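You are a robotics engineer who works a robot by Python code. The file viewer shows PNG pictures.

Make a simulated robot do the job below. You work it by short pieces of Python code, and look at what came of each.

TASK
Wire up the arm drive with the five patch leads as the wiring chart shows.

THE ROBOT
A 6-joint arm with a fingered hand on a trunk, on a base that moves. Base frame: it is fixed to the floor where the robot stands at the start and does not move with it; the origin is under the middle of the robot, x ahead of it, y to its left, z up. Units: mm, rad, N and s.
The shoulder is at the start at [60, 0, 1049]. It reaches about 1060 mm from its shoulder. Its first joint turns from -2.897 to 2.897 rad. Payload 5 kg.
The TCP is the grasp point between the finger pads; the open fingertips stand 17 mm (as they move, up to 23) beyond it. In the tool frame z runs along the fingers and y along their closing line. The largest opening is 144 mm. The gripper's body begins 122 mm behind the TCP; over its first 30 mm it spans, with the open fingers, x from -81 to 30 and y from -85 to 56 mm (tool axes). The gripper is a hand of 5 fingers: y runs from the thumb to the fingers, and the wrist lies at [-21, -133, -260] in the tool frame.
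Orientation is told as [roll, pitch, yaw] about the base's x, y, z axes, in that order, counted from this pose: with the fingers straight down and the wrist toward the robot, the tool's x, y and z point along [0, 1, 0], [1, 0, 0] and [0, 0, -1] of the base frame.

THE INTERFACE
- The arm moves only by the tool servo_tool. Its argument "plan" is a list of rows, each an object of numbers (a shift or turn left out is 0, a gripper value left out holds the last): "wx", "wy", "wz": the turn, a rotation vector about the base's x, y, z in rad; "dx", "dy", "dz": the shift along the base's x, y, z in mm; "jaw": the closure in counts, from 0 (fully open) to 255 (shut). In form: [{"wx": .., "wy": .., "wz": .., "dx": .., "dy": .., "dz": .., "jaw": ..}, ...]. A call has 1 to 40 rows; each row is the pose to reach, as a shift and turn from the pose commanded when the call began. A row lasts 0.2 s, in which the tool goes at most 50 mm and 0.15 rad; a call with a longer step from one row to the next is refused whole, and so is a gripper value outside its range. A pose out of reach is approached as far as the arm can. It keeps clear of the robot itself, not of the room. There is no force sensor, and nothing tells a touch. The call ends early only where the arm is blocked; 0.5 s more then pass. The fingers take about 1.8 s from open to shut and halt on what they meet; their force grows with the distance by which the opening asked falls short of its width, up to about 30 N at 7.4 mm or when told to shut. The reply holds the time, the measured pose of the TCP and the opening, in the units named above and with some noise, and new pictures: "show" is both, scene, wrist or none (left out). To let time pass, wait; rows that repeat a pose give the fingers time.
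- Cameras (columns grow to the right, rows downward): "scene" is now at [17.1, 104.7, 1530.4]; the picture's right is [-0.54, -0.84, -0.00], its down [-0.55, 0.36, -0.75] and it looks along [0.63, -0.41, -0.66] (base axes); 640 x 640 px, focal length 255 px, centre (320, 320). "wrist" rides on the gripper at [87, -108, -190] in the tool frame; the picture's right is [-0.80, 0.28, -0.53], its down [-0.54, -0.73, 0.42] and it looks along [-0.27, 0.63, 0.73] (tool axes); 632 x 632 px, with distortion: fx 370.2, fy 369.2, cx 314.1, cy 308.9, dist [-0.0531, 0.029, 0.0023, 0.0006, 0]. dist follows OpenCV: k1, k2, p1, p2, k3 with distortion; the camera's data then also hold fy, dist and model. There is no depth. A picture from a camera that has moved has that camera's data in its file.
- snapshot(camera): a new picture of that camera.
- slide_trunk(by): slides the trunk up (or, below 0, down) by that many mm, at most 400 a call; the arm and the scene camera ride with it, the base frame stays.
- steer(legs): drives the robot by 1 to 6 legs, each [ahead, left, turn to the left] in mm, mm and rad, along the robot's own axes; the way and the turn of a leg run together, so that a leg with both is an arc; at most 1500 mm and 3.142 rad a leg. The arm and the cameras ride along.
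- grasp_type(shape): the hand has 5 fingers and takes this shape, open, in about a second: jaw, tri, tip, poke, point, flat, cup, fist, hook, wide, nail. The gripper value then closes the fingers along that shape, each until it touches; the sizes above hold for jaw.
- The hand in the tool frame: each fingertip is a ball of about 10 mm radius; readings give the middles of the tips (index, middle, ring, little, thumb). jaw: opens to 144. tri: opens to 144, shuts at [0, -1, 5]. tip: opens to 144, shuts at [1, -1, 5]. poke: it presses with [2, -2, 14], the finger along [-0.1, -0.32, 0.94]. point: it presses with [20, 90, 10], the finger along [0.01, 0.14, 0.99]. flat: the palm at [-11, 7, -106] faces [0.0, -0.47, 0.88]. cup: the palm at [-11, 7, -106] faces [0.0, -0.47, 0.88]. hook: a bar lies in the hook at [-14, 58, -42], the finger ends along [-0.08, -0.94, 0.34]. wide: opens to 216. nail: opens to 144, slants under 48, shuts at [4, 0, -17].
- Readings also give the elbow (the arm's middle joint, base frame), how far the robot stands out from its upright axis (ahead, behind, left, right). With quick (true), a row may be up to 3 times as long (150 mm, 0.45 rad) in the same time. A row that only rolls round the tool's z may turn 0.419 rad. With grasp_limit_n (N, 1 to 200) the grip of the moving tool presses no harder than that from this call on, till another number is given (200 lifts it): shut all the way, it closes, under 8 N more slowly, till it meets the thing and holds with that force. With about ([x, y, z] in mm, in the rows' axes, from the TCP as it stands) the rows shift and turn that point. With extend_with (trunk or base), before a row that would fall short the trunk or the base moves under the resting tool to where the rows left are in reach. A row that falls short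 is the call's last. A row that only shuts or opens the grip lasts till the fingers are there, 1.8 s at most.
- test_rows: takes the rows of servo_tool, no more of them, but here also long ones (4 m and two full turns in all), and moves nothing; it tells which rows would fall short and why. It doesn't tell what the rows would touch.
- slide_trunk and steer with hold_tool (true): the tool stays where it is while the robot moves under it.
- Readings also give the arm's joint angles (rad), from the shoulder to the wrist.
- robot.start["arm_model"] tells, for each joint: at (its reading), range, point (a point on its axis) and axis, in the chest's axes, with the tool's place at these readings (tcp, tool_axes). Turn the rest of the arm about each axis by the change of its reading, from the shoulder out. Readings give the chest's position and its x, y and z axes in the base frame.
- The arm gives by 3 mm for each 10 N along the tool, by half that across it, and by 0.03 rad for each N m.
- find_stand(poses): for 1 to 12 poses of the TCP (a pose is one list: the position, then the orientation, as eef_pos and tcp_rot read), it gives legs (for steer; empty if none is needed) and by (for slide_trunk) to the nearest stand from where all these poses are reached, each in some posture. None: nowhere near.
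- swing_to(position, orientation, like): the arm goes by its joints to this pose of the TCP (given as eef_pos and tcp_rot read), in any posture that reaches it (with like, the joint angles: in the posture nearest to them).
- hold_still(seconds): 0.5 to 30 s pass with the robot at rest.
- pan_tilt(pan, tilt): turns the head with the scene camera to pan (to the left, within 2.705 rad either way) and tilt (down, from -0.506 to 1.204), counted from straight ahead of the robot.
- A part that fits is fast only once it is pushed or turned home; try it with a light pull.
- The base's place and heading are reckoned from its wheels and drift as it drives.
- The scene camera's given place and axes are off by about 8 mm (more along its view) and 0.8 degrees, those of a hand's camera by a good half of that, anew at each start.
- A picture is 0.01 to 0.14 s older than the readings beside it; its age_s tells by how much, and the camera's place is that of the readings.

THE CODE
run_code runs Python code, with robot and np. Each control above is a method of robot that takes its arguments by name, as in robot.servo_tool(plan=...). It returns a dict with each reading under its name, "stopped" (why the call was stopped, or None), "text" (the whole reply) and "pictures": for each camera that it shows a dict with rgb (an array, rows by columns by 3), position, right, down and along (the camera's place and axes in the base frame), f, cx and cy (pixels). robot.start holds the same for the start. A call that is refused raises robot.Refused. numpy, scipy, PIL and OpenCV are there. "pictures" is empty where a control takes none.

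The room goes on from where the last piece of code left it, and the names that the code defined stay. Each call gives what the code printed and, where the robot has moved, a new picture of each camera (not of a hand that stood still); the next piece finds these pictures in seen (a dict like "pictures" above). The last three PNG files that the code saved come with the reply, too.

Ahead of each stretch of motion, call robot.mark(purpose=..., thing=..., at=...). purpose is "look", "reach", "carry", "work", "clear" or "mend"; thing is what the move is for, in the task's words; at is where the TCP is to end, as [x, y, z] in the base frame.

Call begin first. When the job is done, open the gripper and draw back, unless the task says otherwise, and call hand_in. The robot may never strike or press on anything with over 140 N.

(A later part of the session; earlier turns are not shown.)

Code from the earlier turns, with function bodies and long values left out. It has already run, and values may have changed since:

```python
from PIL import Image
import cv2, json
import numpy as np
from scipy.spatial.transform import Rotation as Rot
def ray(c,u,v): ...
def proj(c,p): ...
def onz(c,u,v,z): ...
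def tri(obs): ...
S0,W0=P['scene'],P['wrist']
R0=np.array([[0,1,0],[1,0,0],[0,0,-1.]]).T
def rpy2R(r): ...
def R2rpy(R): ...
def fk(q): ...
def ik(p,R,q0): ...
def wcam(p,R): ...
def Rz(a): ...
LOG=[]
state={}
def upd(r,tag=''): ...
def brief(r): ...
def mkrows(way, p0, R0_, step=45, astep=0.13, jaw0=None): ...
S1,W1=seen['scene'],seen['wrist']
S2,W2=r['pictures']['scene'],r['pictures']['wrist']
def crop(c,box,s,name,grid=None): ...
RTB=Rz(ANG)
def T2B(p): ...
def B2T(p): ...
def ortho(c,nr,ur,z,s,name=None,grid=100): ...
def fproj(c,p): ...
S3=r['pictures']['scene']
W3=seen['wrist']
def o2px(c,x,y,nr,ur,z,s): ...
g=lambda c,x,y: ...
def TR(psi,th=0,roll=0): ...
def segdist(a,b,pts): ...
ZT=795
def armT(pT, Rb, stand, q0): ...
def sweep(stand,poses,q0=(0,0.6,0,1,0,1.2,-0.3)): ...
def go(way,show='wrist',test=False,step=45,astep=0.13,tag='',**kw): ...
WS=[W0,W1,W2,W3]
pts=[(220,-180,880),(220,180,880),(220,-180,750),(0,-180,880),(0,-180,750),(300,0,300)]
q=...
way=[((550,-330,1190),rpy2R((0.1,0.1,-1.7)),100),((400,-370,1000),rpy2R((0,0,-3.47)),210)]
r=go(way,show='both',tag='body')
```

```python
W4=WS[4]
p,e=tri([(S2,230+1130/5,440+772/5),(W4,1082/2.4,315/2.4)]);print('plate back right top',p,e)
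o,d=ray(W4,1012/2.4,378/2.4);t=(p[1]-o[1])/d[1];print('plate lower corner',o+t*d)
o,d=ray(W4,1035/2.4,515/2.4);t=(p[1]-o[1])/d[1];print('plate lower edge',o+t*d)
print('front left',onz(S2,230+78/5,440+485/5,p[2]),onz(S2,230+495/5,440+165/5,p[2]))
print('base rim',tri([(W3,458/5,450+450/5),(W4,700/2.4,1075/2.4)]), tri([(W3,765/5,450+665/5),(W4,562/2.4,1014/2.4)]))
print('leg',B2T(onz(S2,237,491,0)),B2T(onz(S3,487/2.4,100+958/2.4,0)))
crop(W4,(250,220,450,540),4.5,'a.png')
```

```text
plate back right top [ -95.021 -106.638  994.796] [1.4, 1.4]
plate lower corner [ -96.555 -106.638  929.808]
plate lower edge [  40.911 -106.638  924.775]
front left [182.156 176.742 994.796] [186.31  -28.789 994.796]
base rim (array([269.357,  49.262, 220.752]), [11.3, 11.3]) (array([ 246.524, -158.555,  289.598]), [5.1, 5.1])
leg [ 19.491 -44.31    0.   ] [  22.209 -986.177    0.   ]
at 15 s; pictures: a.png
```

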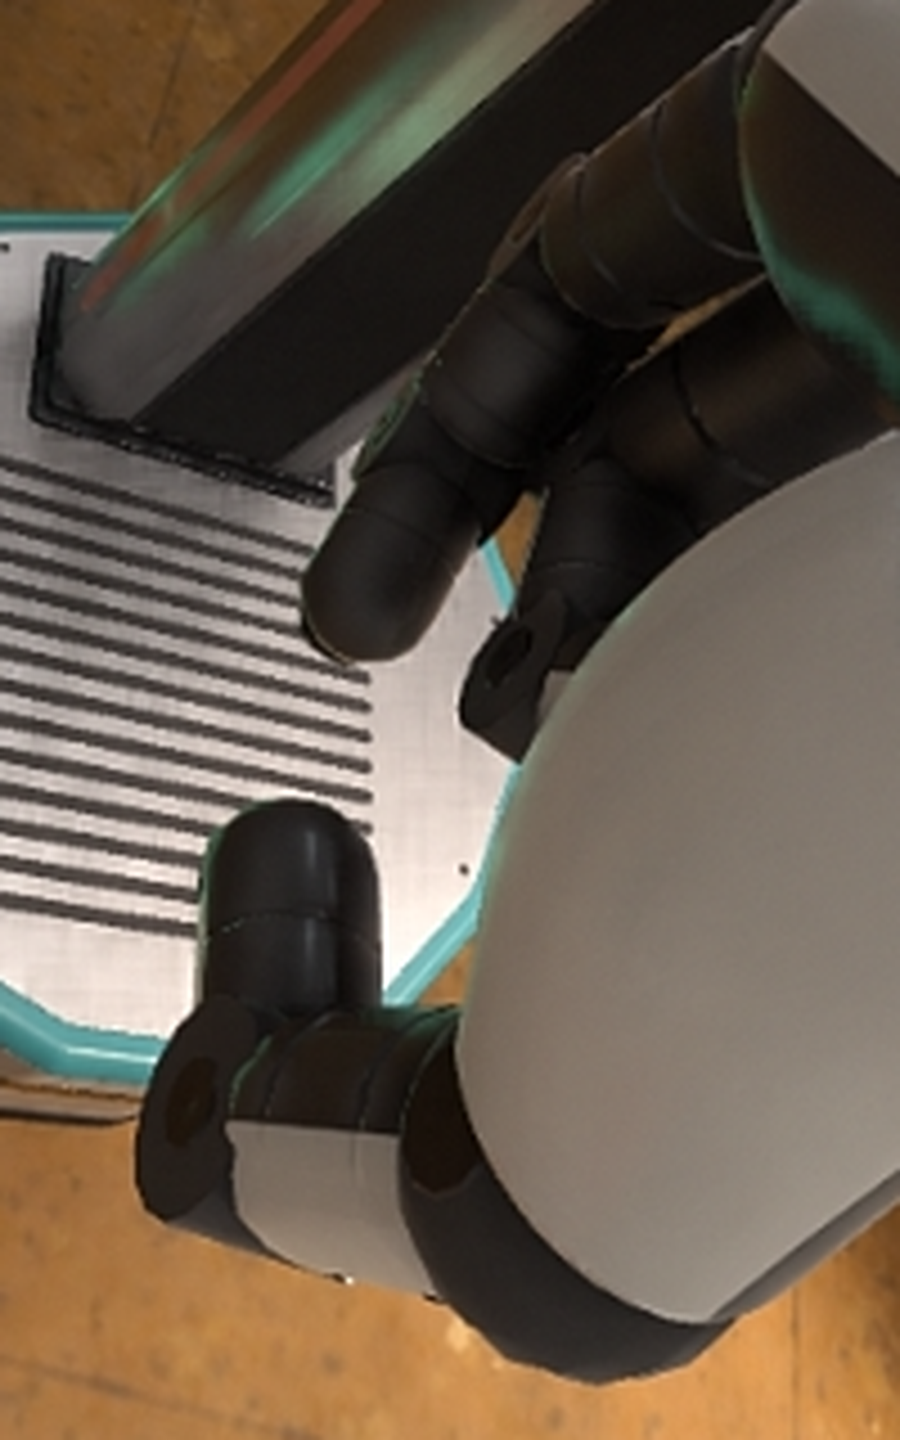

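```python
robot.mark(purpose='reach',thing='red patch lead',at=[float(v) for v in T2B((210,-790,1000))])
r=upd(robot.pan_tilt(pan=0.0,tilt=0.95))
r=upd(robot.steer(legs=[[368,-40,-0.186]]));brief(r);state.pop('pc');state.pop('Rc')
print(B2T(state['p']),B2T(r['robot x, y, heading'][:2]+[0]),r['text'])
S4=r['pictures']['scene']
def snap(tag=''):
    c=robot.snapshot(camera='wrist')['pictures']['wrist'];c['r']={k:v for k,v in state['r'].items() if k!='pictures'};c['tag']=tag;WS.append(c);print('W',len(WS)-1);return c
snap('afterdrive')
```

```text
{'stopped': None, 'time_s': 19.3, 'eef_pos': [677.1, -509.4, 999.8], 'tcp_rot': [0.005, -0.001, 2.634], 'width': 24.4, 'joint angles': [0.691, 0.63, 0.0, 1.491, -0.885, 1.998, 2.169], 'elbow': [568.0, -265.7, 1444.4], 'robot x, y, heading': [359.6, -71.2, -0.184], 'chest position': [356.1, -73.6, 1177.8]}
[ 196.154 -787.712  999.8  ] [-196.905 -415.785    0.   ] time_s: 19.3
eef_pos: [677.1, -509.4, 999.8]
tcp_rot: [0.005, -0.001, 2.634]
width: 24.4
shape: nail
fingertips: [[4.2, 21.9, -16.2], [-11.4, -6.3, -67.0], [-36.1, -9.3, -77.9], [-51.5, -11.4, -86.6], [3.5, -24.3, -18.4]]
joint angles: [0.691, 0.63, 0.0, 1.491, -0.885, 1.998, 2.169]
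elbow: [568.0, -265.7, 1444.4]
trunk travel left (down, up): [-588.0, 2.0]
robot x, y, heading: [359.6, -71.2, -0.184]
stands out: [590.0, 319.0, 319.0, 510.0]
chest position: [356.1, -73.6, 1177.8]
chest axes: [[0.9828, -0.1847, -0.0004], [0.1847, 0.9828, 0.0007], [0.0002, -0.0007, 1.0]]
head pan, tilt: [0.002, 0.949]
W 5
at 19 s; pictures: scene, wrist
```

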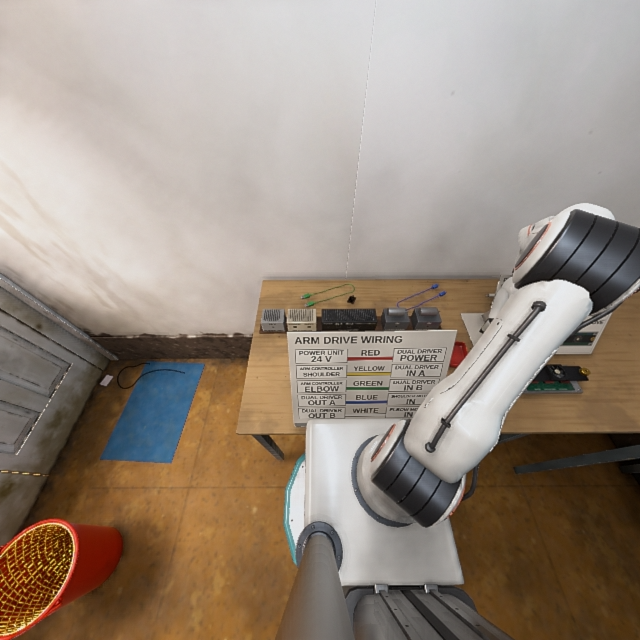

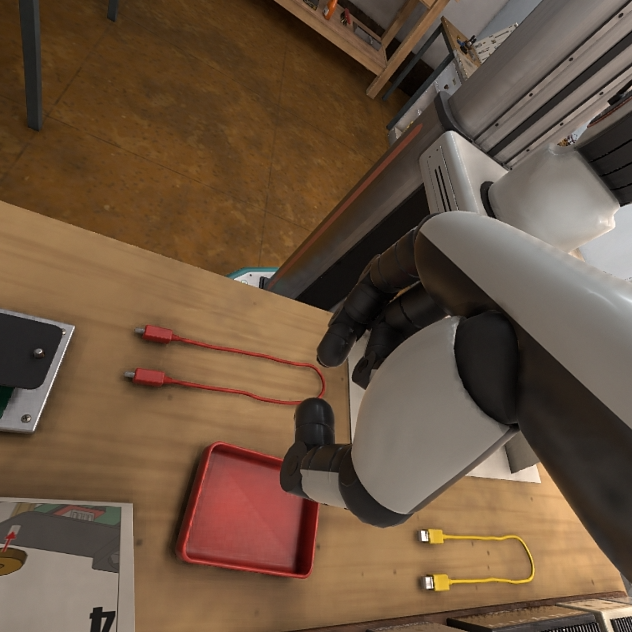

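```python
W5=WS[5]
crop(S4,(250,265,510,385),6,'a.png')
crop(W5,(105,305,205,405),12,'b.png')
crop(W5,(400,430,632,632),6,'c.png')
```

```text
at 19 s; pictures: a.png, b.png, c.png
```

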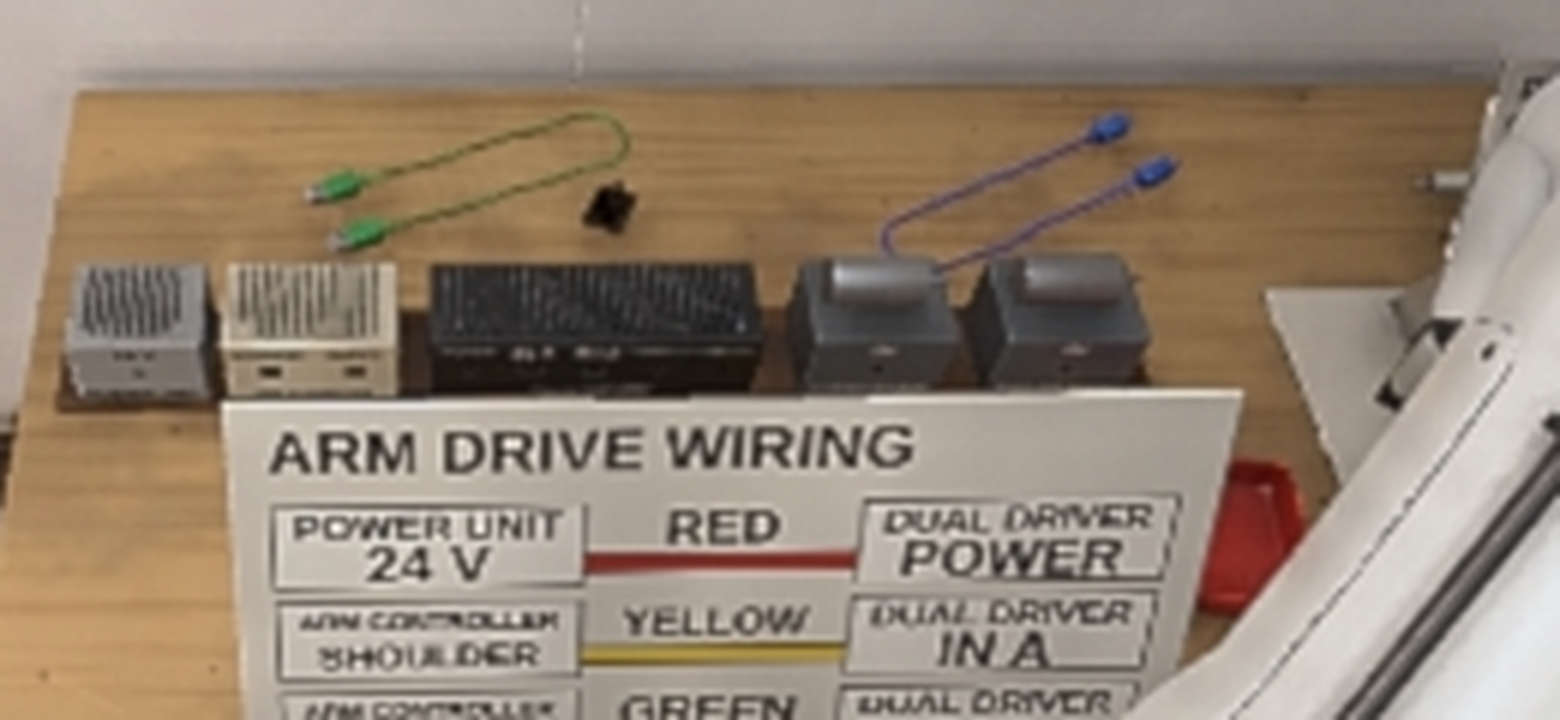

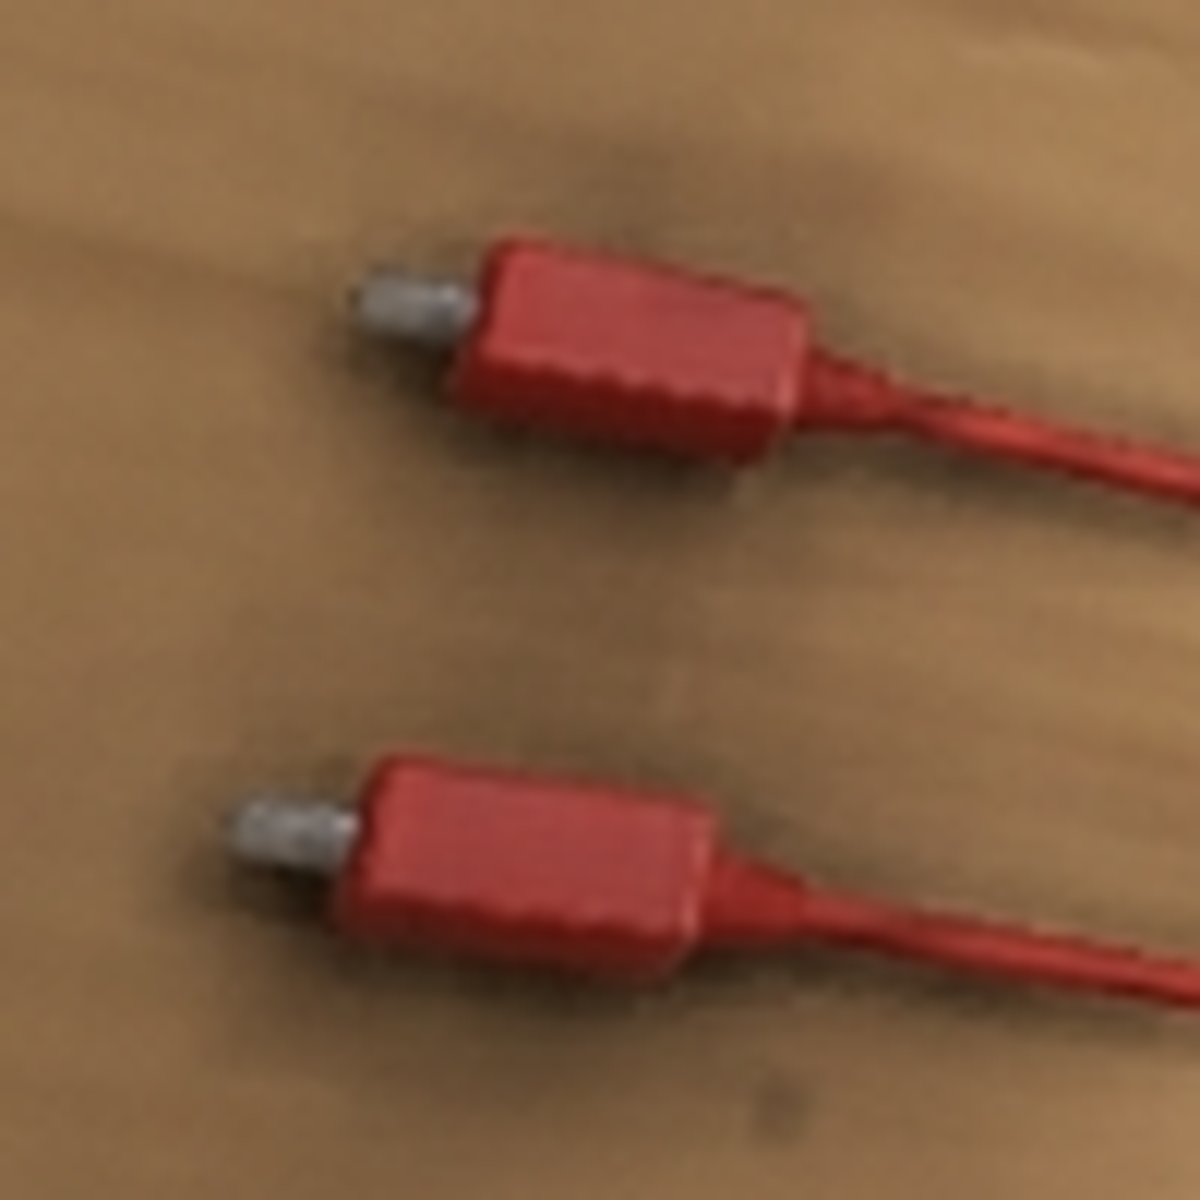

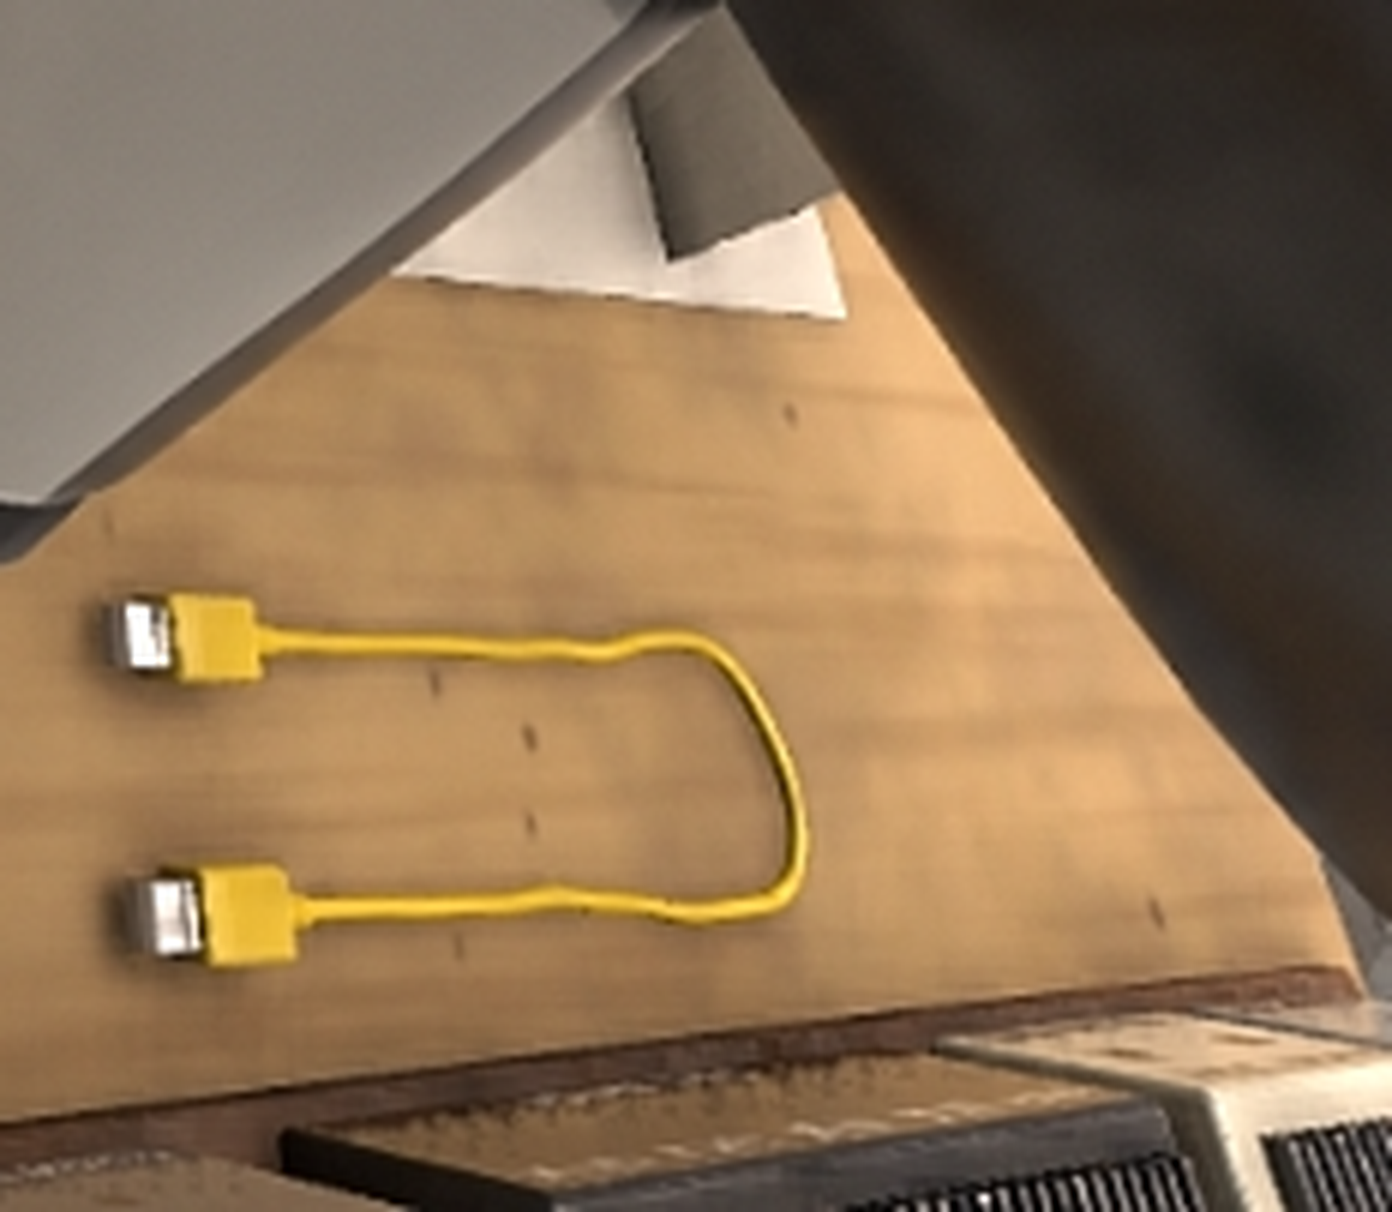

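```python
from PIL import ImageDraw
# nominal mount = mean of the given camera poses in the tool frame
prs=[(W0,robot.start),(W2,LOG[1][1]),(W3,LOG[3][1]),(W4,W4['r']),(W5,W5['r'])]
ps=[];rs=[]
for W,rr in prs:
    R=rpy2R(rr['tcp_rot']);ps.append(R.T@(W['position']-rr['eef_pos']));rs.append(R.T@np.stack([W['right'],W['down'],W['along']],1))
print(np.array(ps))
CAMP=np.array([86.8,-108.0,-190.0]);CAMR=Rot.from_matrix(rs).mean().as_matrix();print(np.mean(ps,0),CAMR)
def tcam(cp=None,cr=None):
    cp=CAMP if cp is None else cp;cr=CAMR if cr is None else cr
    c={k:W0[k] for k in('f','fy','cx','cy','dist')};c.update(position=cp,right=cr[:,0],down=cr[:,1],along=cr[:,2]);return c
def zoom(c,box,s,marks=(),lines=(),gamma=1.0,grid=10):
    rgb=c['rgb'] if isinstance(c,dict) else c
    x0,y0,x1,y1=[int(round(b)) for b in box]
    a=np.array(Image.fromarray(rgb).crop((x0,y0,x1,y1))).astype(np.float32)
    a=cv2.resize(a,None,fx=s,fy=s,interpolation=cv2.INTER_CUBIC)
    a=(255*(np.clip(a,0,255)/255)**gamma).astype(np.uint8);im=Image.fromarray(a);d=ImageDraw.Draw(im)
    f=lambda u,v:((u-x0+0.5)*s-0.5,(v-y0+0.5)*s-0.5)
    if grid:
        for u in range(-(-x0//grid)*grid,x1,grid): X,_=f(u,0);d.line([X,0,X,8],fill='yellow');d.text((X+2,8),str(u),fill='yellow')
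        for v in range(-(-y0//grid)*grid,y1,grid): _,Y=f(0,v);d.line([0,Y,8,Y],fill='yellow');d.text((10,Y-5),str(v),fill='yellow')
    for m in marks:
        X,Y=f(m[0],m[1]);r=m[2]*s if len(m)>2 else 2;d.ellipse([X-r,Y-r,X+r,Y+r],outline='cyan')
    for l in lines: d.line([f(*p) for p in l],fill='cyan')
    return im
def tile(ims,name,cols=None):
    cols=cols or len(ims);w=max(i.width for i in ims);h=max(i.height for i in ims);rows=-(-len(ims)//cols)
    o=Image.new('RGB',(w*cols,h*rows))
    for k,i in enumerate(ims): o.paste(i,((k%cols)*w,(k//cols)*h))
    o.save(name)
tc=tcam();ims=[]
for W,ft in [(W0,robot.start['fingertips']),(W3,LOG[3][1]['fingertips']),(W5,W5['r']['fingertips'])]:
    for k in (0,4):
        p=np.array(ft[k]);uv=fproj(tc,p)[0];rr=370*10/((p-CAMP)@CAMR[:,2])
        ims.append(zoom(W,(uv[0]-35,uv[1]-35,uv[0]+35,uv[1]+35),7,[(*uv,rr),uv],gamma=0.55));print(p,uv,rr)
tile([ims[i] for i in (0,2,4,1,3,5)],'a.png',3)
```

```text
[[  86.097 -107.304 -189.807]
 [  87.259 -108.955 -189.619]
 [  86.21  -108.497 -190.193]
 [  87.581 -107.345 -189.585]
 [  86.791 -108.198 -190.577]]
[  86.788 -108.06  -189.956] [[-0.796 -0.543 -0.268]
 [ 0.285 -0.725  0.627]
 [-0.535  0.422  0.732]]
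[ 8.4 80.9  5.5] [329.283 293.41 ] 13.09989533170617
[ -0.2 -83.1   2.7] [259.934 533.043] 20.564269853628794
[-0.6 75.2  5.3] [336.789 305.076] 13.16087665622307
[ -0.2 -83.1   2.7] [259.934 533.043] 20.564269853628794
[  4.2  21.9 -16.2] [329.735 347.41 ] 16.037119635727304
[  3.5 -24.3 -18.4] [311.041 413.771] 18.468628722100537
at 19 s; pictures: a.png
```

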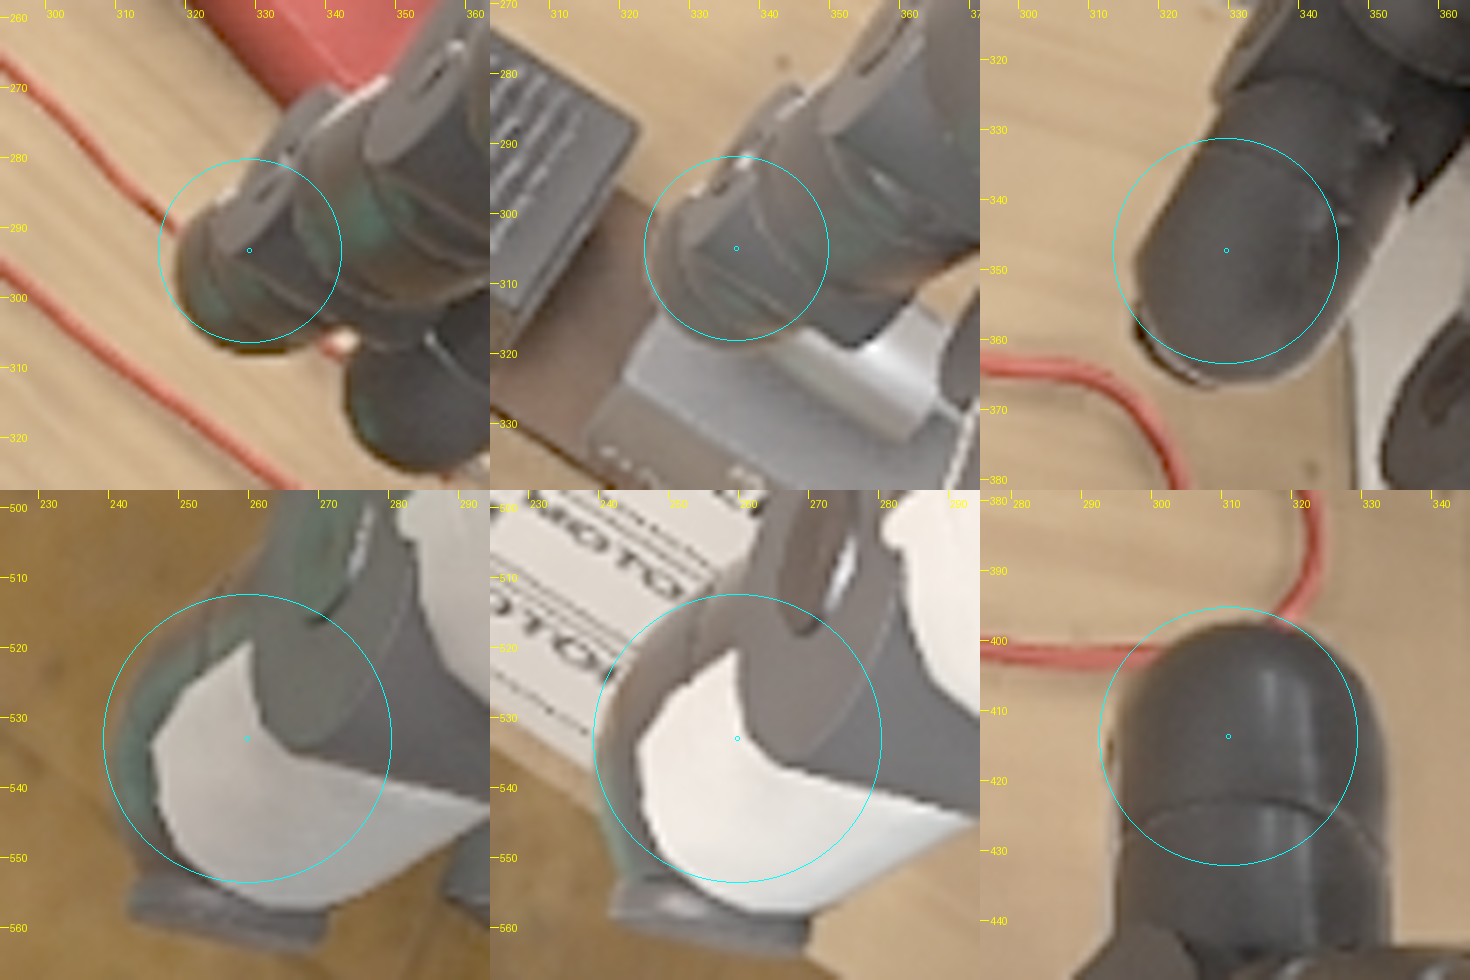

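```python
ZT=797
def H(p): return B2T(p)-[0,0,ZT]          # base -> table coords with height
def B(n,u=None,h=None):
    p=np.array(n if u is None else (n,u,h),float);return T2B(p+[0,0,ZT])
z=lambda x,y:(105+(x+0.5)/12-0.5,305+(y+0.5)/12-0.5)
for nme,cs in dict(A=[(390,757),(715,805),(685,935),(360,890)],Bp=[(503,237),(810,295),(780,410),(475,355)]).items():
    pp=np.array([H(onz(W5,*(np.array(z(*c))-[2.5,2.5]),ZT+11)) for c in cs]);print(nme,pp,pp.mean(0))
PIN=np.array([4,-1.0,-17.])   # middle between the two fingertip centres, tool frame
def pose(pin,psi,th=0,roll=0):
    R=TR(psi,th,roll);return B(pin)-R@PIN,R
```

```text
A [[ 137.864 -875.763   11.   ]
 [ 136.151 -849.845   11.   ]
 [ 147.721 -849.781   11.   ]
 [ 149.296 -875.251   11.   ]] [ 142.758 -862.66    11.   ]
Bp [[  89.734 -878.364   11.   ]
 [  87.687 -852.132   11.   ]
 [  99.329 -852.289   11.   ]
 [ 101.232 -877.913   11.   ]] [  94.495 -865.174   11.   ]
at 19 s; pictures: none, as the robot has not moved
```

```python
p,R=pose((142.5,-858.5,52),-177,8)
robot.mark(purpose='reach',thing='red patch lead, first plug',at=[float(v) for v in pose((142.5,-858.5,10),-177,8)[0]])
r=go([(p,R,212)],tag='redA pre',show='both');print(r['fingertips'])
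```

```text
t 20.7 T [ 141.2 -854.7   35. ] err [0.2 2.2 0.4] [ 3. -1. -1.] w 24.4 q [0.737, 0.806, 0.0, 1.702, -0.962, 1.326, 2.424]
W 6
[[4.2, 21.9, -16.2], [-11.4, -6.3, -67.0], [-36.1, -9.3, -77.9], [-51.5, -11.4, -86.6], [2.2, -23.5, -17.0]]
at 21 s; pictures: scene, wrist
```

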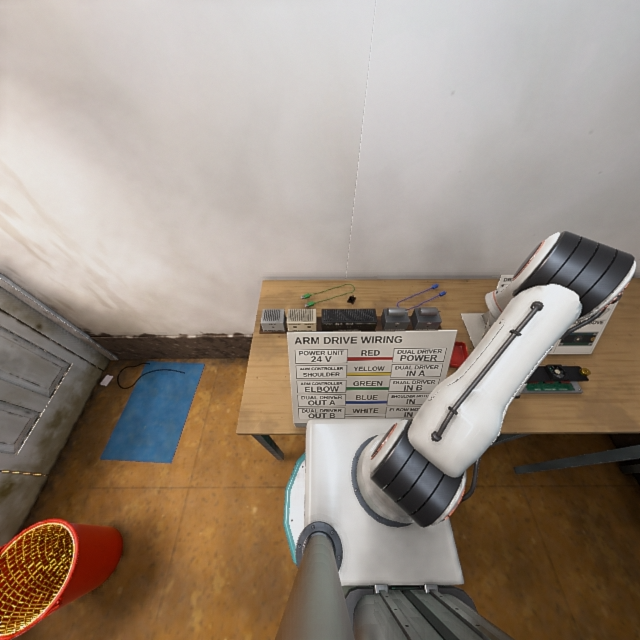

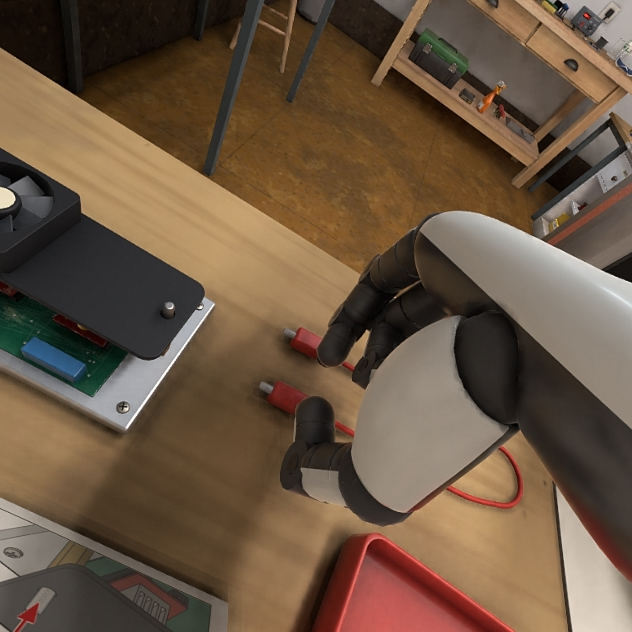

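```python
def handmask(kind):
    m=np.zeros((632,632),np.uint8)
    if kind=='open':
        poly=[(632,278),(560,245),(470,203),(425,207),(360,245),(315,285),(313,312),(340,335),(345,365),(332,425),(300,460),(262,488),(235,530),(237,562),(272,570),(330,548),(360,522),(405,507),(515,440),(560,510),(632,590)]
    else:
        poly=[(632,278),(560,245),(470,203),(425,207),(365,252),(325,305),(305,350),(290,385),(285,435),(272,470),(276,497),(340,515),(380,534),(415,522),(515,442),(560,510),(632,590)]
    cv2.fillPoly(m,[np.array(poly,np.int32)],255);return m==0
for i,c in enumerate(WS): c['mask']=handmask('open' if i<4 else 'pinch');c['stand']=0 if i<5 else 1
def pgrid(c,org,ex,ey,nx,ny,s):
    # rectified picture on the plane org+x*ex+y*ey (table coords with height)
    X,Y=np.meshgrid(np.arange(nx)/s,np.arange(ny)/s);Pp=np.array(org)+X.ravel()[:,None]*np.array(ex)+Y.ravel()[:,None]*np.array(ey)
    uv=fproj(c,T2B(Pp+[0,0,ZT])).reshape(ny,nx,2).astype(np.float32)
    im=cv2.remap(c['rgb'],uv[...,0],uv[...,1],cv2.INTER_CUBIC)
    mk=cv2.remap(c['mask'].astype(np.uint8),uv[...,0],uv[...,1],cv2.INTER_NEAREST)>0 if 'mask' in c else None
    return im,mk,uv
def match(ca,cb,org,ex,ey,nx,ny,s,win=9,srch=14,thr=0.88,nmax=400,q=0.004):
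    A,ma,ua=pgrid(ca,org,ex,ey,nx,ny,s);Bm,mb,ub=pgrid(cb,org,ex,ey,nx,ny,s)
    ga=cv2.GaussianBlur(cv2.cvtColor(A,cv2.COLOR_RGB2GRAY).astype(np.float32),(0,0),0.8);gb=cv2.GaussianBlur(cv2.cvtColor(Bm,cv2.COLOR_RGB2GRAY).astype(np.float32),(0,0),0.8)
    k=np.ones((2*win+3,2*win+3),np.uint8);m=cv2.erode((ma&mb).astype(np.uint8),k);e=win+srch+2;m[:e]=0;m[-e:]=0;m[:,:e]=0;m[:,-e:]=0
    pts=cv2.goodFeaturesToTrack(ga,nmax,q,win,mask=m,blockSize=5);out=[]
    if pts is None: return out
    for x,y in pts.reshape(-1,2).astype(int):
        T=ga[y-win:y+win+1,x-win:x+win+1];S=gb[y-win-srch:y+win+srch+1,x-win-srch:x+win+srch+1]
        N=cv2.matchTemplate(S,T,cv2.TM_CCOEFF_NORMED);j,i=np.unravel_index(N.argmax(),N.shape)
        if N[j,i]<thr or min(i,j)<2 or max(i,j)>2*srch-2: continue
        N2=N.copy();N2[max(0,j-3):j+4,max(0,i-3):i+4]=-1
        if 1-N2.max()<2.0*(1-N[j,i])+0.01: continue
        gx=(N[j,i+1]-N[j,i-1])/2;gy=(N[j+1,i]-N[j-1,i])/2
        Hh=np.array([[N[j,i+1]+N[j,i-1]-2*N[j,i],(N[j+1,i+1]+N[j-1,i-1]-N[j+1,i-1]-N[j-1,i+1])/4],[0,N[j+1,i]+N[j-1,i]-2*N[j,i]]]);Hh[1,0]=Hh[0,1]
        d=-np.linalg.solve(Hh,[gx,gy])
        if np.abs(d).max()>1: continue
        xb,yb=x+i-srch+d[0],y+j-srch+d[1]
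        if not mb[int(yb),int(xb)]: continue
        vb=np.array([cv2.getRectSubPix(np.ascontiguousarray(ub[...,t]),(1,1),(float(xb),float(yb)))[0,0] for t in (0,1)])
        out.append((ua[y,x].astype(float),vb.astype(float),N[j,i]))
    return out
def topmatch(ca,cb,h=0,s=1.0,nr=(-10,660),ur=(-1250,10),**k): return match(ca,cb,(nr[1],ur[1],h),(0,-1,0),(-1,0,0),int((ur[1]-ur[0])*s),int((nr[1]-nr[0])*s),s,**k)
W6=WS[6]
for a,b in [(5,6),(3,5),(1,5),(0,1),(1,3),(3,6),(0,3),(0,5)]:
    m=topmatch(WS[a],WS[b],h=5,s=1.0 if (a,b)==(5,6) else 0.7)
    print(a,b,len(m))
    if (a,b)==(5,6):
        for ua,ub,sc in m:
            p,e=tri([(WS[a],*ua),(WS[b],*ub)]);print(H(p).round(1),e[0],round(float(sc),2))
tile([Image.fromarray(pgrid(c,(400,-550,5),(0,-1,0),(-1,0,0),780,660,1.5)[0]) for c in (W5,W6)],'a.png')
```

```text
5 6 8
[ 214.1 -934.6   45.1] 0.9 0.93
[ 203.5 -941.7   36.9] 1.0 0.93
[ 210.7 -789.    29.7] 1.4 0.92
[ 190.7 -948.4   61.3] 2.0 0.98
[ 102.2 -877.1   18.7] 0.1 0.95
[ 188.2 -939.9   66.2] 1.2 0.98
[ 266.2 -895.9   -6. ] 1.2 0.95
[ 187.8 -931.4   76.8] 1.1 0.95
3 5 9
1 5 0
0 1 45
1 3 0
3 6 2
0 3 0
0 5 0
at 21 s; pictures: a.png
```

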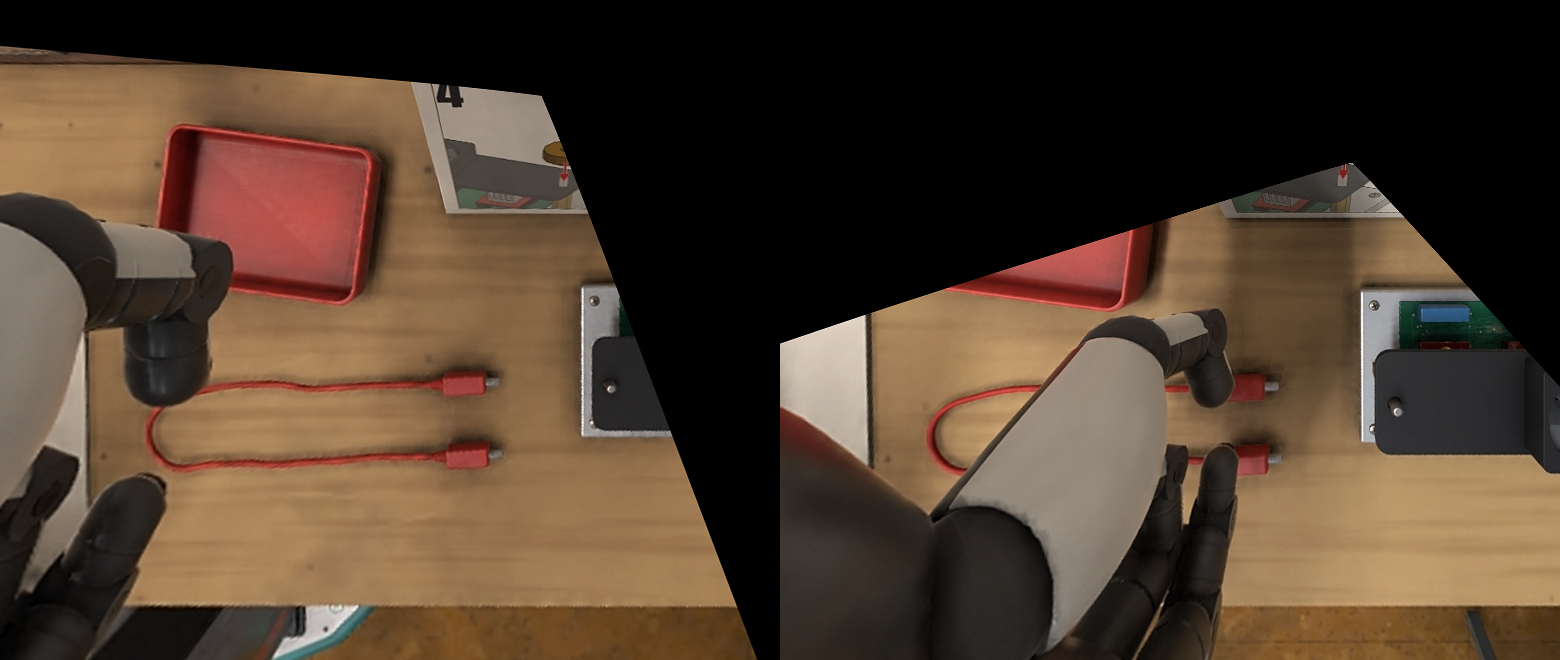

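```python
def patches(pts,views,name,half=22,s=4,normal='z',gamma=0.8):
    ims=[]
    for p in pts:
        for v in views:
            c=WS[v];p=np.array(p,float)
            if normal=='z': im,mk,uv=pgrid(c,p+[half,half,0],(0,-1,0),(-1,0,0),int(2*half*s),int(2*half*s),s)
            else: im,mk,uv=pgrid(c,p+[0,half,half],(0,-1,0),(0,0,-1),int(2*half*s),int(2*half*s),s)
            im=Image.fromarray((255*(im/255)**gamma).astype(np.uint8));d=ImageDraw.Draw(im);m=half*s
            d.line([m-3,m,m+3,m],fill='cyan');d.line([m,m-3,m,m+3],fill='cyan');d.text((2,2),'W%d %s'%(v,p.round()),fill='cyan');d.rectangle([0,0,im.width,im.height],outline='black');ims.append(im)
    tile(ims,name,len(views))
patches([(198,-948,6),(117,-948,6),(143,-863,11),(95,-865,11),(257,-848,0),(200,-608,3),(283,-485,8),(333,-485,8)],[0,1,3,5,6],'a.png',s=4.4)
```

```text
at 21 s; pictures: a.png
```

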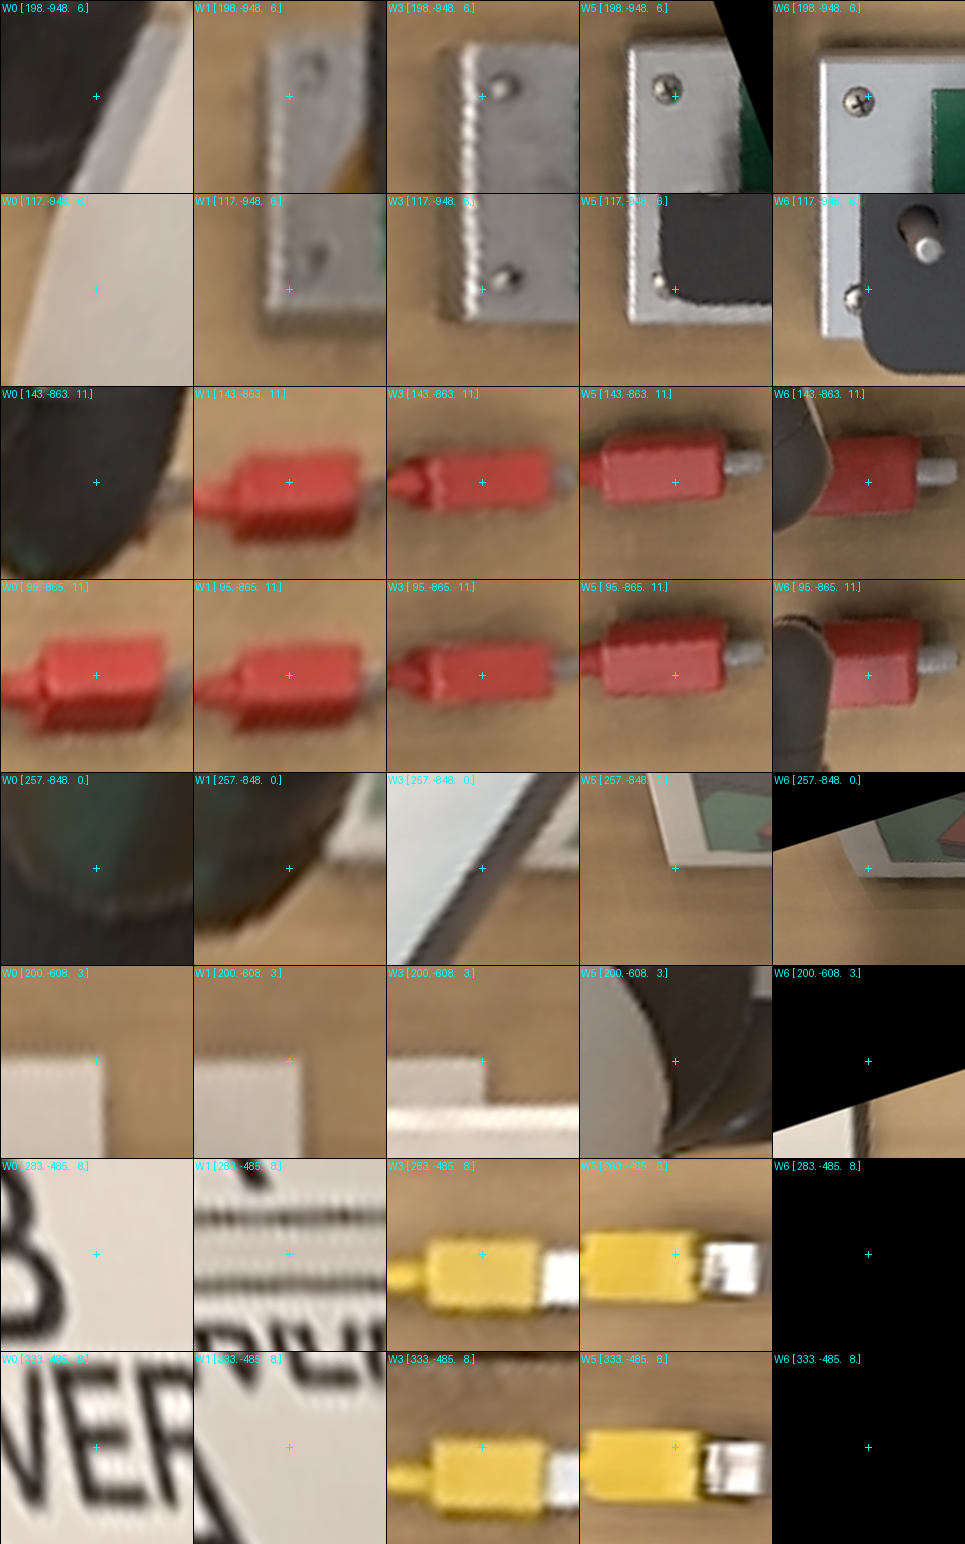

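```python
OBS=[]   # (point name, view, u, v, sigma)
def pick(name,pts,views,row,col,x,y,half=22,s=4.4,normal='z',sig=0.4):
    T=int(2*half*s);p=np.array(pts[row],float);dx=(x-col*T)/s-half;dy=(y-row*T)/s-half
    q=p+([-dy,-dx,0] if normal=='z' else [0,-dx,-dy]);uv=fproj(WS[views[col]],B(q))[0]
    OBS.append((name,views[col],uv[0],uv[1],sig))
pts=[(198,-948,6),(117,-948,6),(143,-863,11),(95,-865,11),(257,-848,0),(200,-608,3),(283,-485,8),(333,-485,8)];vw=[0,1,3,5,6]
for nme,row,L in [('scr1',0,[(1,311,72),(2,501,87),(3,666,88),(4,858,101)]),('scr2',1,[(1,312,258),(2,505,277)]),
 ('rAc',2,[(1,298,480),(2,496,481),(3,664,474)]),('rAf',2,[(1,357,478),(2,552,479),(3,724,471),(4,915,484)]),
 ('rBc',3,[(0,104,665),(1,301,671),(2,498,671),(3,665,668)]),('rBf',3,[(0,162,662),(1,359,668),(2,553,669),(3,724,665),(4,914,679)]),
 ('card',4,[(3,670,865),(4,857,876)]),('chartR',5,[(0,103,1056),(1,301,1058),(2,485,1057)]),('y1',6,[(2,484,1274),(3,643,1266)]),('y2',7,[(2,488,1473),(3,645,1464)])]:
    for col,x,y in L: pick(nme,pts,vw,row,col,x,y)
cnt=[0]
def addm(a,b,m,sig=0.4):
    for ua,ub,sc in m:
        cnt[0]+=1;OBS.append(('a%d'%cnt[0],a,*ua,sig));OBS.append(('a%d'%cnt[0],b,*ub,sig))
for a,b in [(5,6),(3,5),(0,1)]: addm(a,b,topmatch(WS[a],WS[b],h=5,s=1.0 if (a,b)==(5,6) else 0.7),0.6)
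FT=[((8.7,81.4,5.7),(331.5,295.6)),((-0.6,75.2,5.3),(338.7,307)),((4.2,21.9,-16.2),(332.2,350.2)),((2.9,-23.9,-17.7),(314,416.2))]
for c in WS: c['given']={k:np.array(c[k]) for k in('position','right','down','along')}
def toolpose(c):
    g=c['given'];C=np.stack([g['right'],g['down'],g['along']],1);U,_,Vt=np.linalg.svd(C);C=U@Vt
    R=C@CAMR.T;return g['position']-R@CAMP,R
from scipy.sparse import lil_matrix
CAL=dict(he=np.zeros(6),st={0:np.zeros(3)},dp={},pts={})
def he2(he): return CAMP+he[:3],Rot.from_rotvec(he[3:]/1000).as_matrix()@CAMR
def campose(c,he,dp,st):
    p,R=toolpose(c);cp,cr=he2(he)
    p=p+dp[:3];R=Rot.from_rotvec(dp[3:]/1000).as_matrix()@R
    Z=Rz(st[2]/1000);c0=np.array([800,-200,0]);p=Z@(p-c0)+c0+[st[0],st[1],0];R=Z@R
    C=R@cr;d={k:W0[k] for k in('f','fy','cx','cy','dist')};d.update(position=p+R@cp,right=C[:,0],down=C[:,1],along=C[:,2]);return d,p,R
HCON={}  # point name -> (height over the table, sigma)
def BA(obs,sp=0.4,sr=1.2,verbose=True,apply=True):
    from collections import Counter
    k=Counter(o[0] for o in obs);obs=[o for o in obs if k[o[0]]>1]
    names=sorted({o[0] for o in obs});ni={n:i for i,n in enumerate(names)};views=sorted({o[1] for o in obs});vi={v:i for i,v in enumerate(views)}
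    P0=[CAL['pts'][n] if n in CAL['pts'] else tri([(WS[o[1]],o[2],o[3]) for o in obs if o[0]==n])[0] for n in names]
    x0=np.r_[CAL['he'],CAL['st'][0],ZT,np.concatenate([CAL['dp'].get(v,np.zeros(6)) for v in views]),np.ravel(P0)];o1=10+6*len(views)
    OV=np.array([o[1] for o in obs]);OP=np.array([ni[o[0]] for o in obs]);UV=np.array([o[2:4] for o in obs]);SG=np.array([o[4] for o in obs])
    hc=[(ni[n],*HCON[n]) for n in HCON if n in ni]
    def f(x):
        he=x[:6];Pp=x[o1:].reshape(-1,3);res=np.zeros((len(obs),2))
        for v in views:
            d,_,_=campose(WS[v],he,x[10+6*vi[v]:16+6*vi[v]],x[6:9] if WS[v]['stand']==0 else np.zeros(3));m=OV==v
            res[m]=(fproj(d,Pp[OP[m]])-UV[m])/SG[m,None]
        e=np.linalg.norm(res,axis=1,keepdims=True);res=res*np.sqrt(np.log1p(e**2/2)*2)/np.maximum(e,1e-9)
        ft=(fproj(tcam(*he2(he)),[a for a,b in FT])-np.array([b for a,b in FT]))/1.5
        return np.r_[res.ravel(),ft.ravel(),he/[4,4,4,7,7,7],x[6:9]/[10,10,15],(x[9]-ZT)/20,(x[10:o1].reshape(-1,6)/[sp,sp,sp,sr,sr,sr]).ravel(),[(Pp[i,2]-x[9]-h)/s for i,h,s in hc]]
    n=len(f(x0));S=lil_matrix((n,len(x0)))
    for j,o in enumerate(obs):
        S[2*j:2*j+2,:9]=1;a=10+6*vi[o[1]];S[2*j:2*j+2,a:a+6]=1;a=o1+3*ni[o[0]];S[2*j:2*j+2,a:a+3]=1
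    j=2*len(obs);S[j:j+2*len(FT),:6]=1;j+=2*len(FT)
    for t in range(o1): S[j+t,t]=1
    j+=o1
    for t,(i,h,s) in enumerate(hc): S[j+t,9]=1;S[j+t,o1+3*i+2]=1
    from scipy.optimize._numdiff import approx_derivative,group_columns
    import scipy.sparse as sps, scipy.sparse.linalg as spl
    S=S.tocsr();gr=group_columns(S);x=x0.copy();lam=1e-4;r=f(x)
    for it in range(60):
        J=approx_derivative(f,x,method='2-point',abs_step=1e-4,f0=r,sparsity=(S,gr));A=(J.T@J).tocsc();g=J.T@r
        for t in range(8):
            dx=-spl.spsolve(A+sps.diags(lam*A.diagonal()+1e-6),g);r2=f(x+dx)
            if r2@r2<r@r: break
            lam*=6
        else: break
        gain=r@r-r2@r2;x=x+dx;r=r2;lam=max(lam/6,1e-8)
        if gain<1e-3: break
    cov=spl.splu((A+1e-6*sps.eye(len(x))).tocsc()).solve(np.eye(len(x),10));sd=np.sqrt(np.diag(cov[:10]))
    e=np.linalg.norm(r[:2*len(obs)].reshape(-1,2),axis=1)
    if verbose: print('cost %.1f obs %d med %.2f out %d it %d'%(r@r,len(obs),np.median(e),(e>2).sum(),it),'\nhe',x[:6].round(2),'sd',sd[:6].round(2),'\nst',x[6:9].round(1),'zt %.2f +- %.2f'%(x[9],sd[9]))
    if apply:
        CAL['he']=x[:6];CAL['st'][0]=x[6:9];CAL['zt']=x[9]
        for v in views: CAL['dp'][v]=x[10+6*vi[v]:16+6*vi[v]]
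        for nme in names: CAL['pts'][nme]=x[o1+3*ni[nme]:o1+3*ni[nme]+3]
        CAL['res']=list(zip(obs,e));refresh()
    return x
def refresh():
    for v,c in enumerate(WS):
        if 'given' not in c: c['given']={k:np.array(c[k]) for k in('position','right','down','along')};c['mask']=handmask('pinch');c['stand']=1
        d,p,R=campose(c,CAL['he'],CAL['dp'].get(v,np.zeros(6)),CAL['st'][0] if c['stand']==0 else np.zeros(3));c.update(d);c['tp']=p;c['tR']=R
for n in ('rAc','rAf','rBc','rBf'): HCON[n]=(11.5,0.4)
HCON['chartR']=(3,1.5);HCON['card']=(1,2)
x=BA(OBS)
for n in ('scr1','scr2','rAc','rAf','rBc','rBf','card','chartR','y1','y2'): print(n,H(CAL['pts'][n]).round(1))
for v in CAL['dp']: print(v,CAL['dp'][v].round(2))
```

```text
cost 153.0 obs 155 med 0.23 out 17 it 14 
he [ 2.69 -1.27  0.03 -6.96  0.14  0.2 ] sd [1.06 1.08 1.29 2.53 2.39 3.14] 
st [-3.1 -0.6  0.4] zt 799.75 +- 1.67
scr1 [ 198.9 -947.2   13.8]
scr2 [ 119.5 -947.6   13.8]
rAc [ 143.2 -862.7   14.3]
rAf [ 143.8 -876.4   14.1]
rBc [  95.3 -864.9   14.3]
rBf [  95.9 -878.1   14.3]
card [ 255.5 -849.2    4.1]
chartR [ 201.1 -607.5    5.6]
y1 [ 278.  -484.3   13. ]
y2 [ 326.3 -485.3   13.2]
0 [ 0.01  0.   -0.03 -0.02  0.08 -0.88]
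1 [-0.02  0.06  0.02  0.32  0.02  1.21]
3 [ 0.   -0.06  0.   -0.33 -0.02 -0.1 ]
5 [-0.23  0.14  0.04 -0.02  0.29 -0.08]
6 [ 0.24 -0.14 -0.03  0.23  0.03 -0.15]
at 21 s; pictures: none, as the robot has not moved
```

```python
ZT=800
def sync(v=-1):
    refresh();c=WS[v];state['pc']=c['tp'].copy();state['Rc']=c['tR'].copy()
def where(v=-1):
    refresh();c=WS[v];e=Rot.from_matrix(R0.T@RTB.T@c['tR']).as_matrix();X=RTB.T@c['tR']
    psi=np.degrees(np.arctan2(X[1,1],X[0,1]));print('pin',H(c['tp']+c['tR']@PIN).round(2),'psi %.2f th %.2f roll %.2f'%(psi,np.degrees(np.arcsin(X[2,0])),np.degrees(np.arcsin(X[2,1]))))
sync();where()
p,R=pose((143.0,-859.4,10.5),-177.5,8);p1,_=pose((143.0,-859.4,20),-177.5,8)
r=go([(p1,R,212,20),(p,R,212,6)],tag='redA down');print(r['fingertips']);where()
zoom(WS[-1],(260,320,380,440),10,gamma=0.7).save('a.png')
```

```text
pin [ 143.56 -857.63   48.98] psi -177.19 th 7.76 roll -0.04
t 22.0 T [ 142.1 -858.8   -1.1] err [-0.  -1.   5.8] [-8. 20. -0.] w 25.4 q [0.731, 0.892, 0.0, 1.662, -0.981, 1.3, 2.48]
W 7
[[3.5, 22.2, -16.8], [-11.4, -6.3, -67.0], [-36.1, -9.3, -77.9], [-51.5, -11.4, -86.6], [2.2, -23.5, -17.0]]
pin [ 143.86 -861.13   16.86] psi -177.43 th 8.67 roll 1.04
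at 22 s; pictures: scene, wrist, a.png
```

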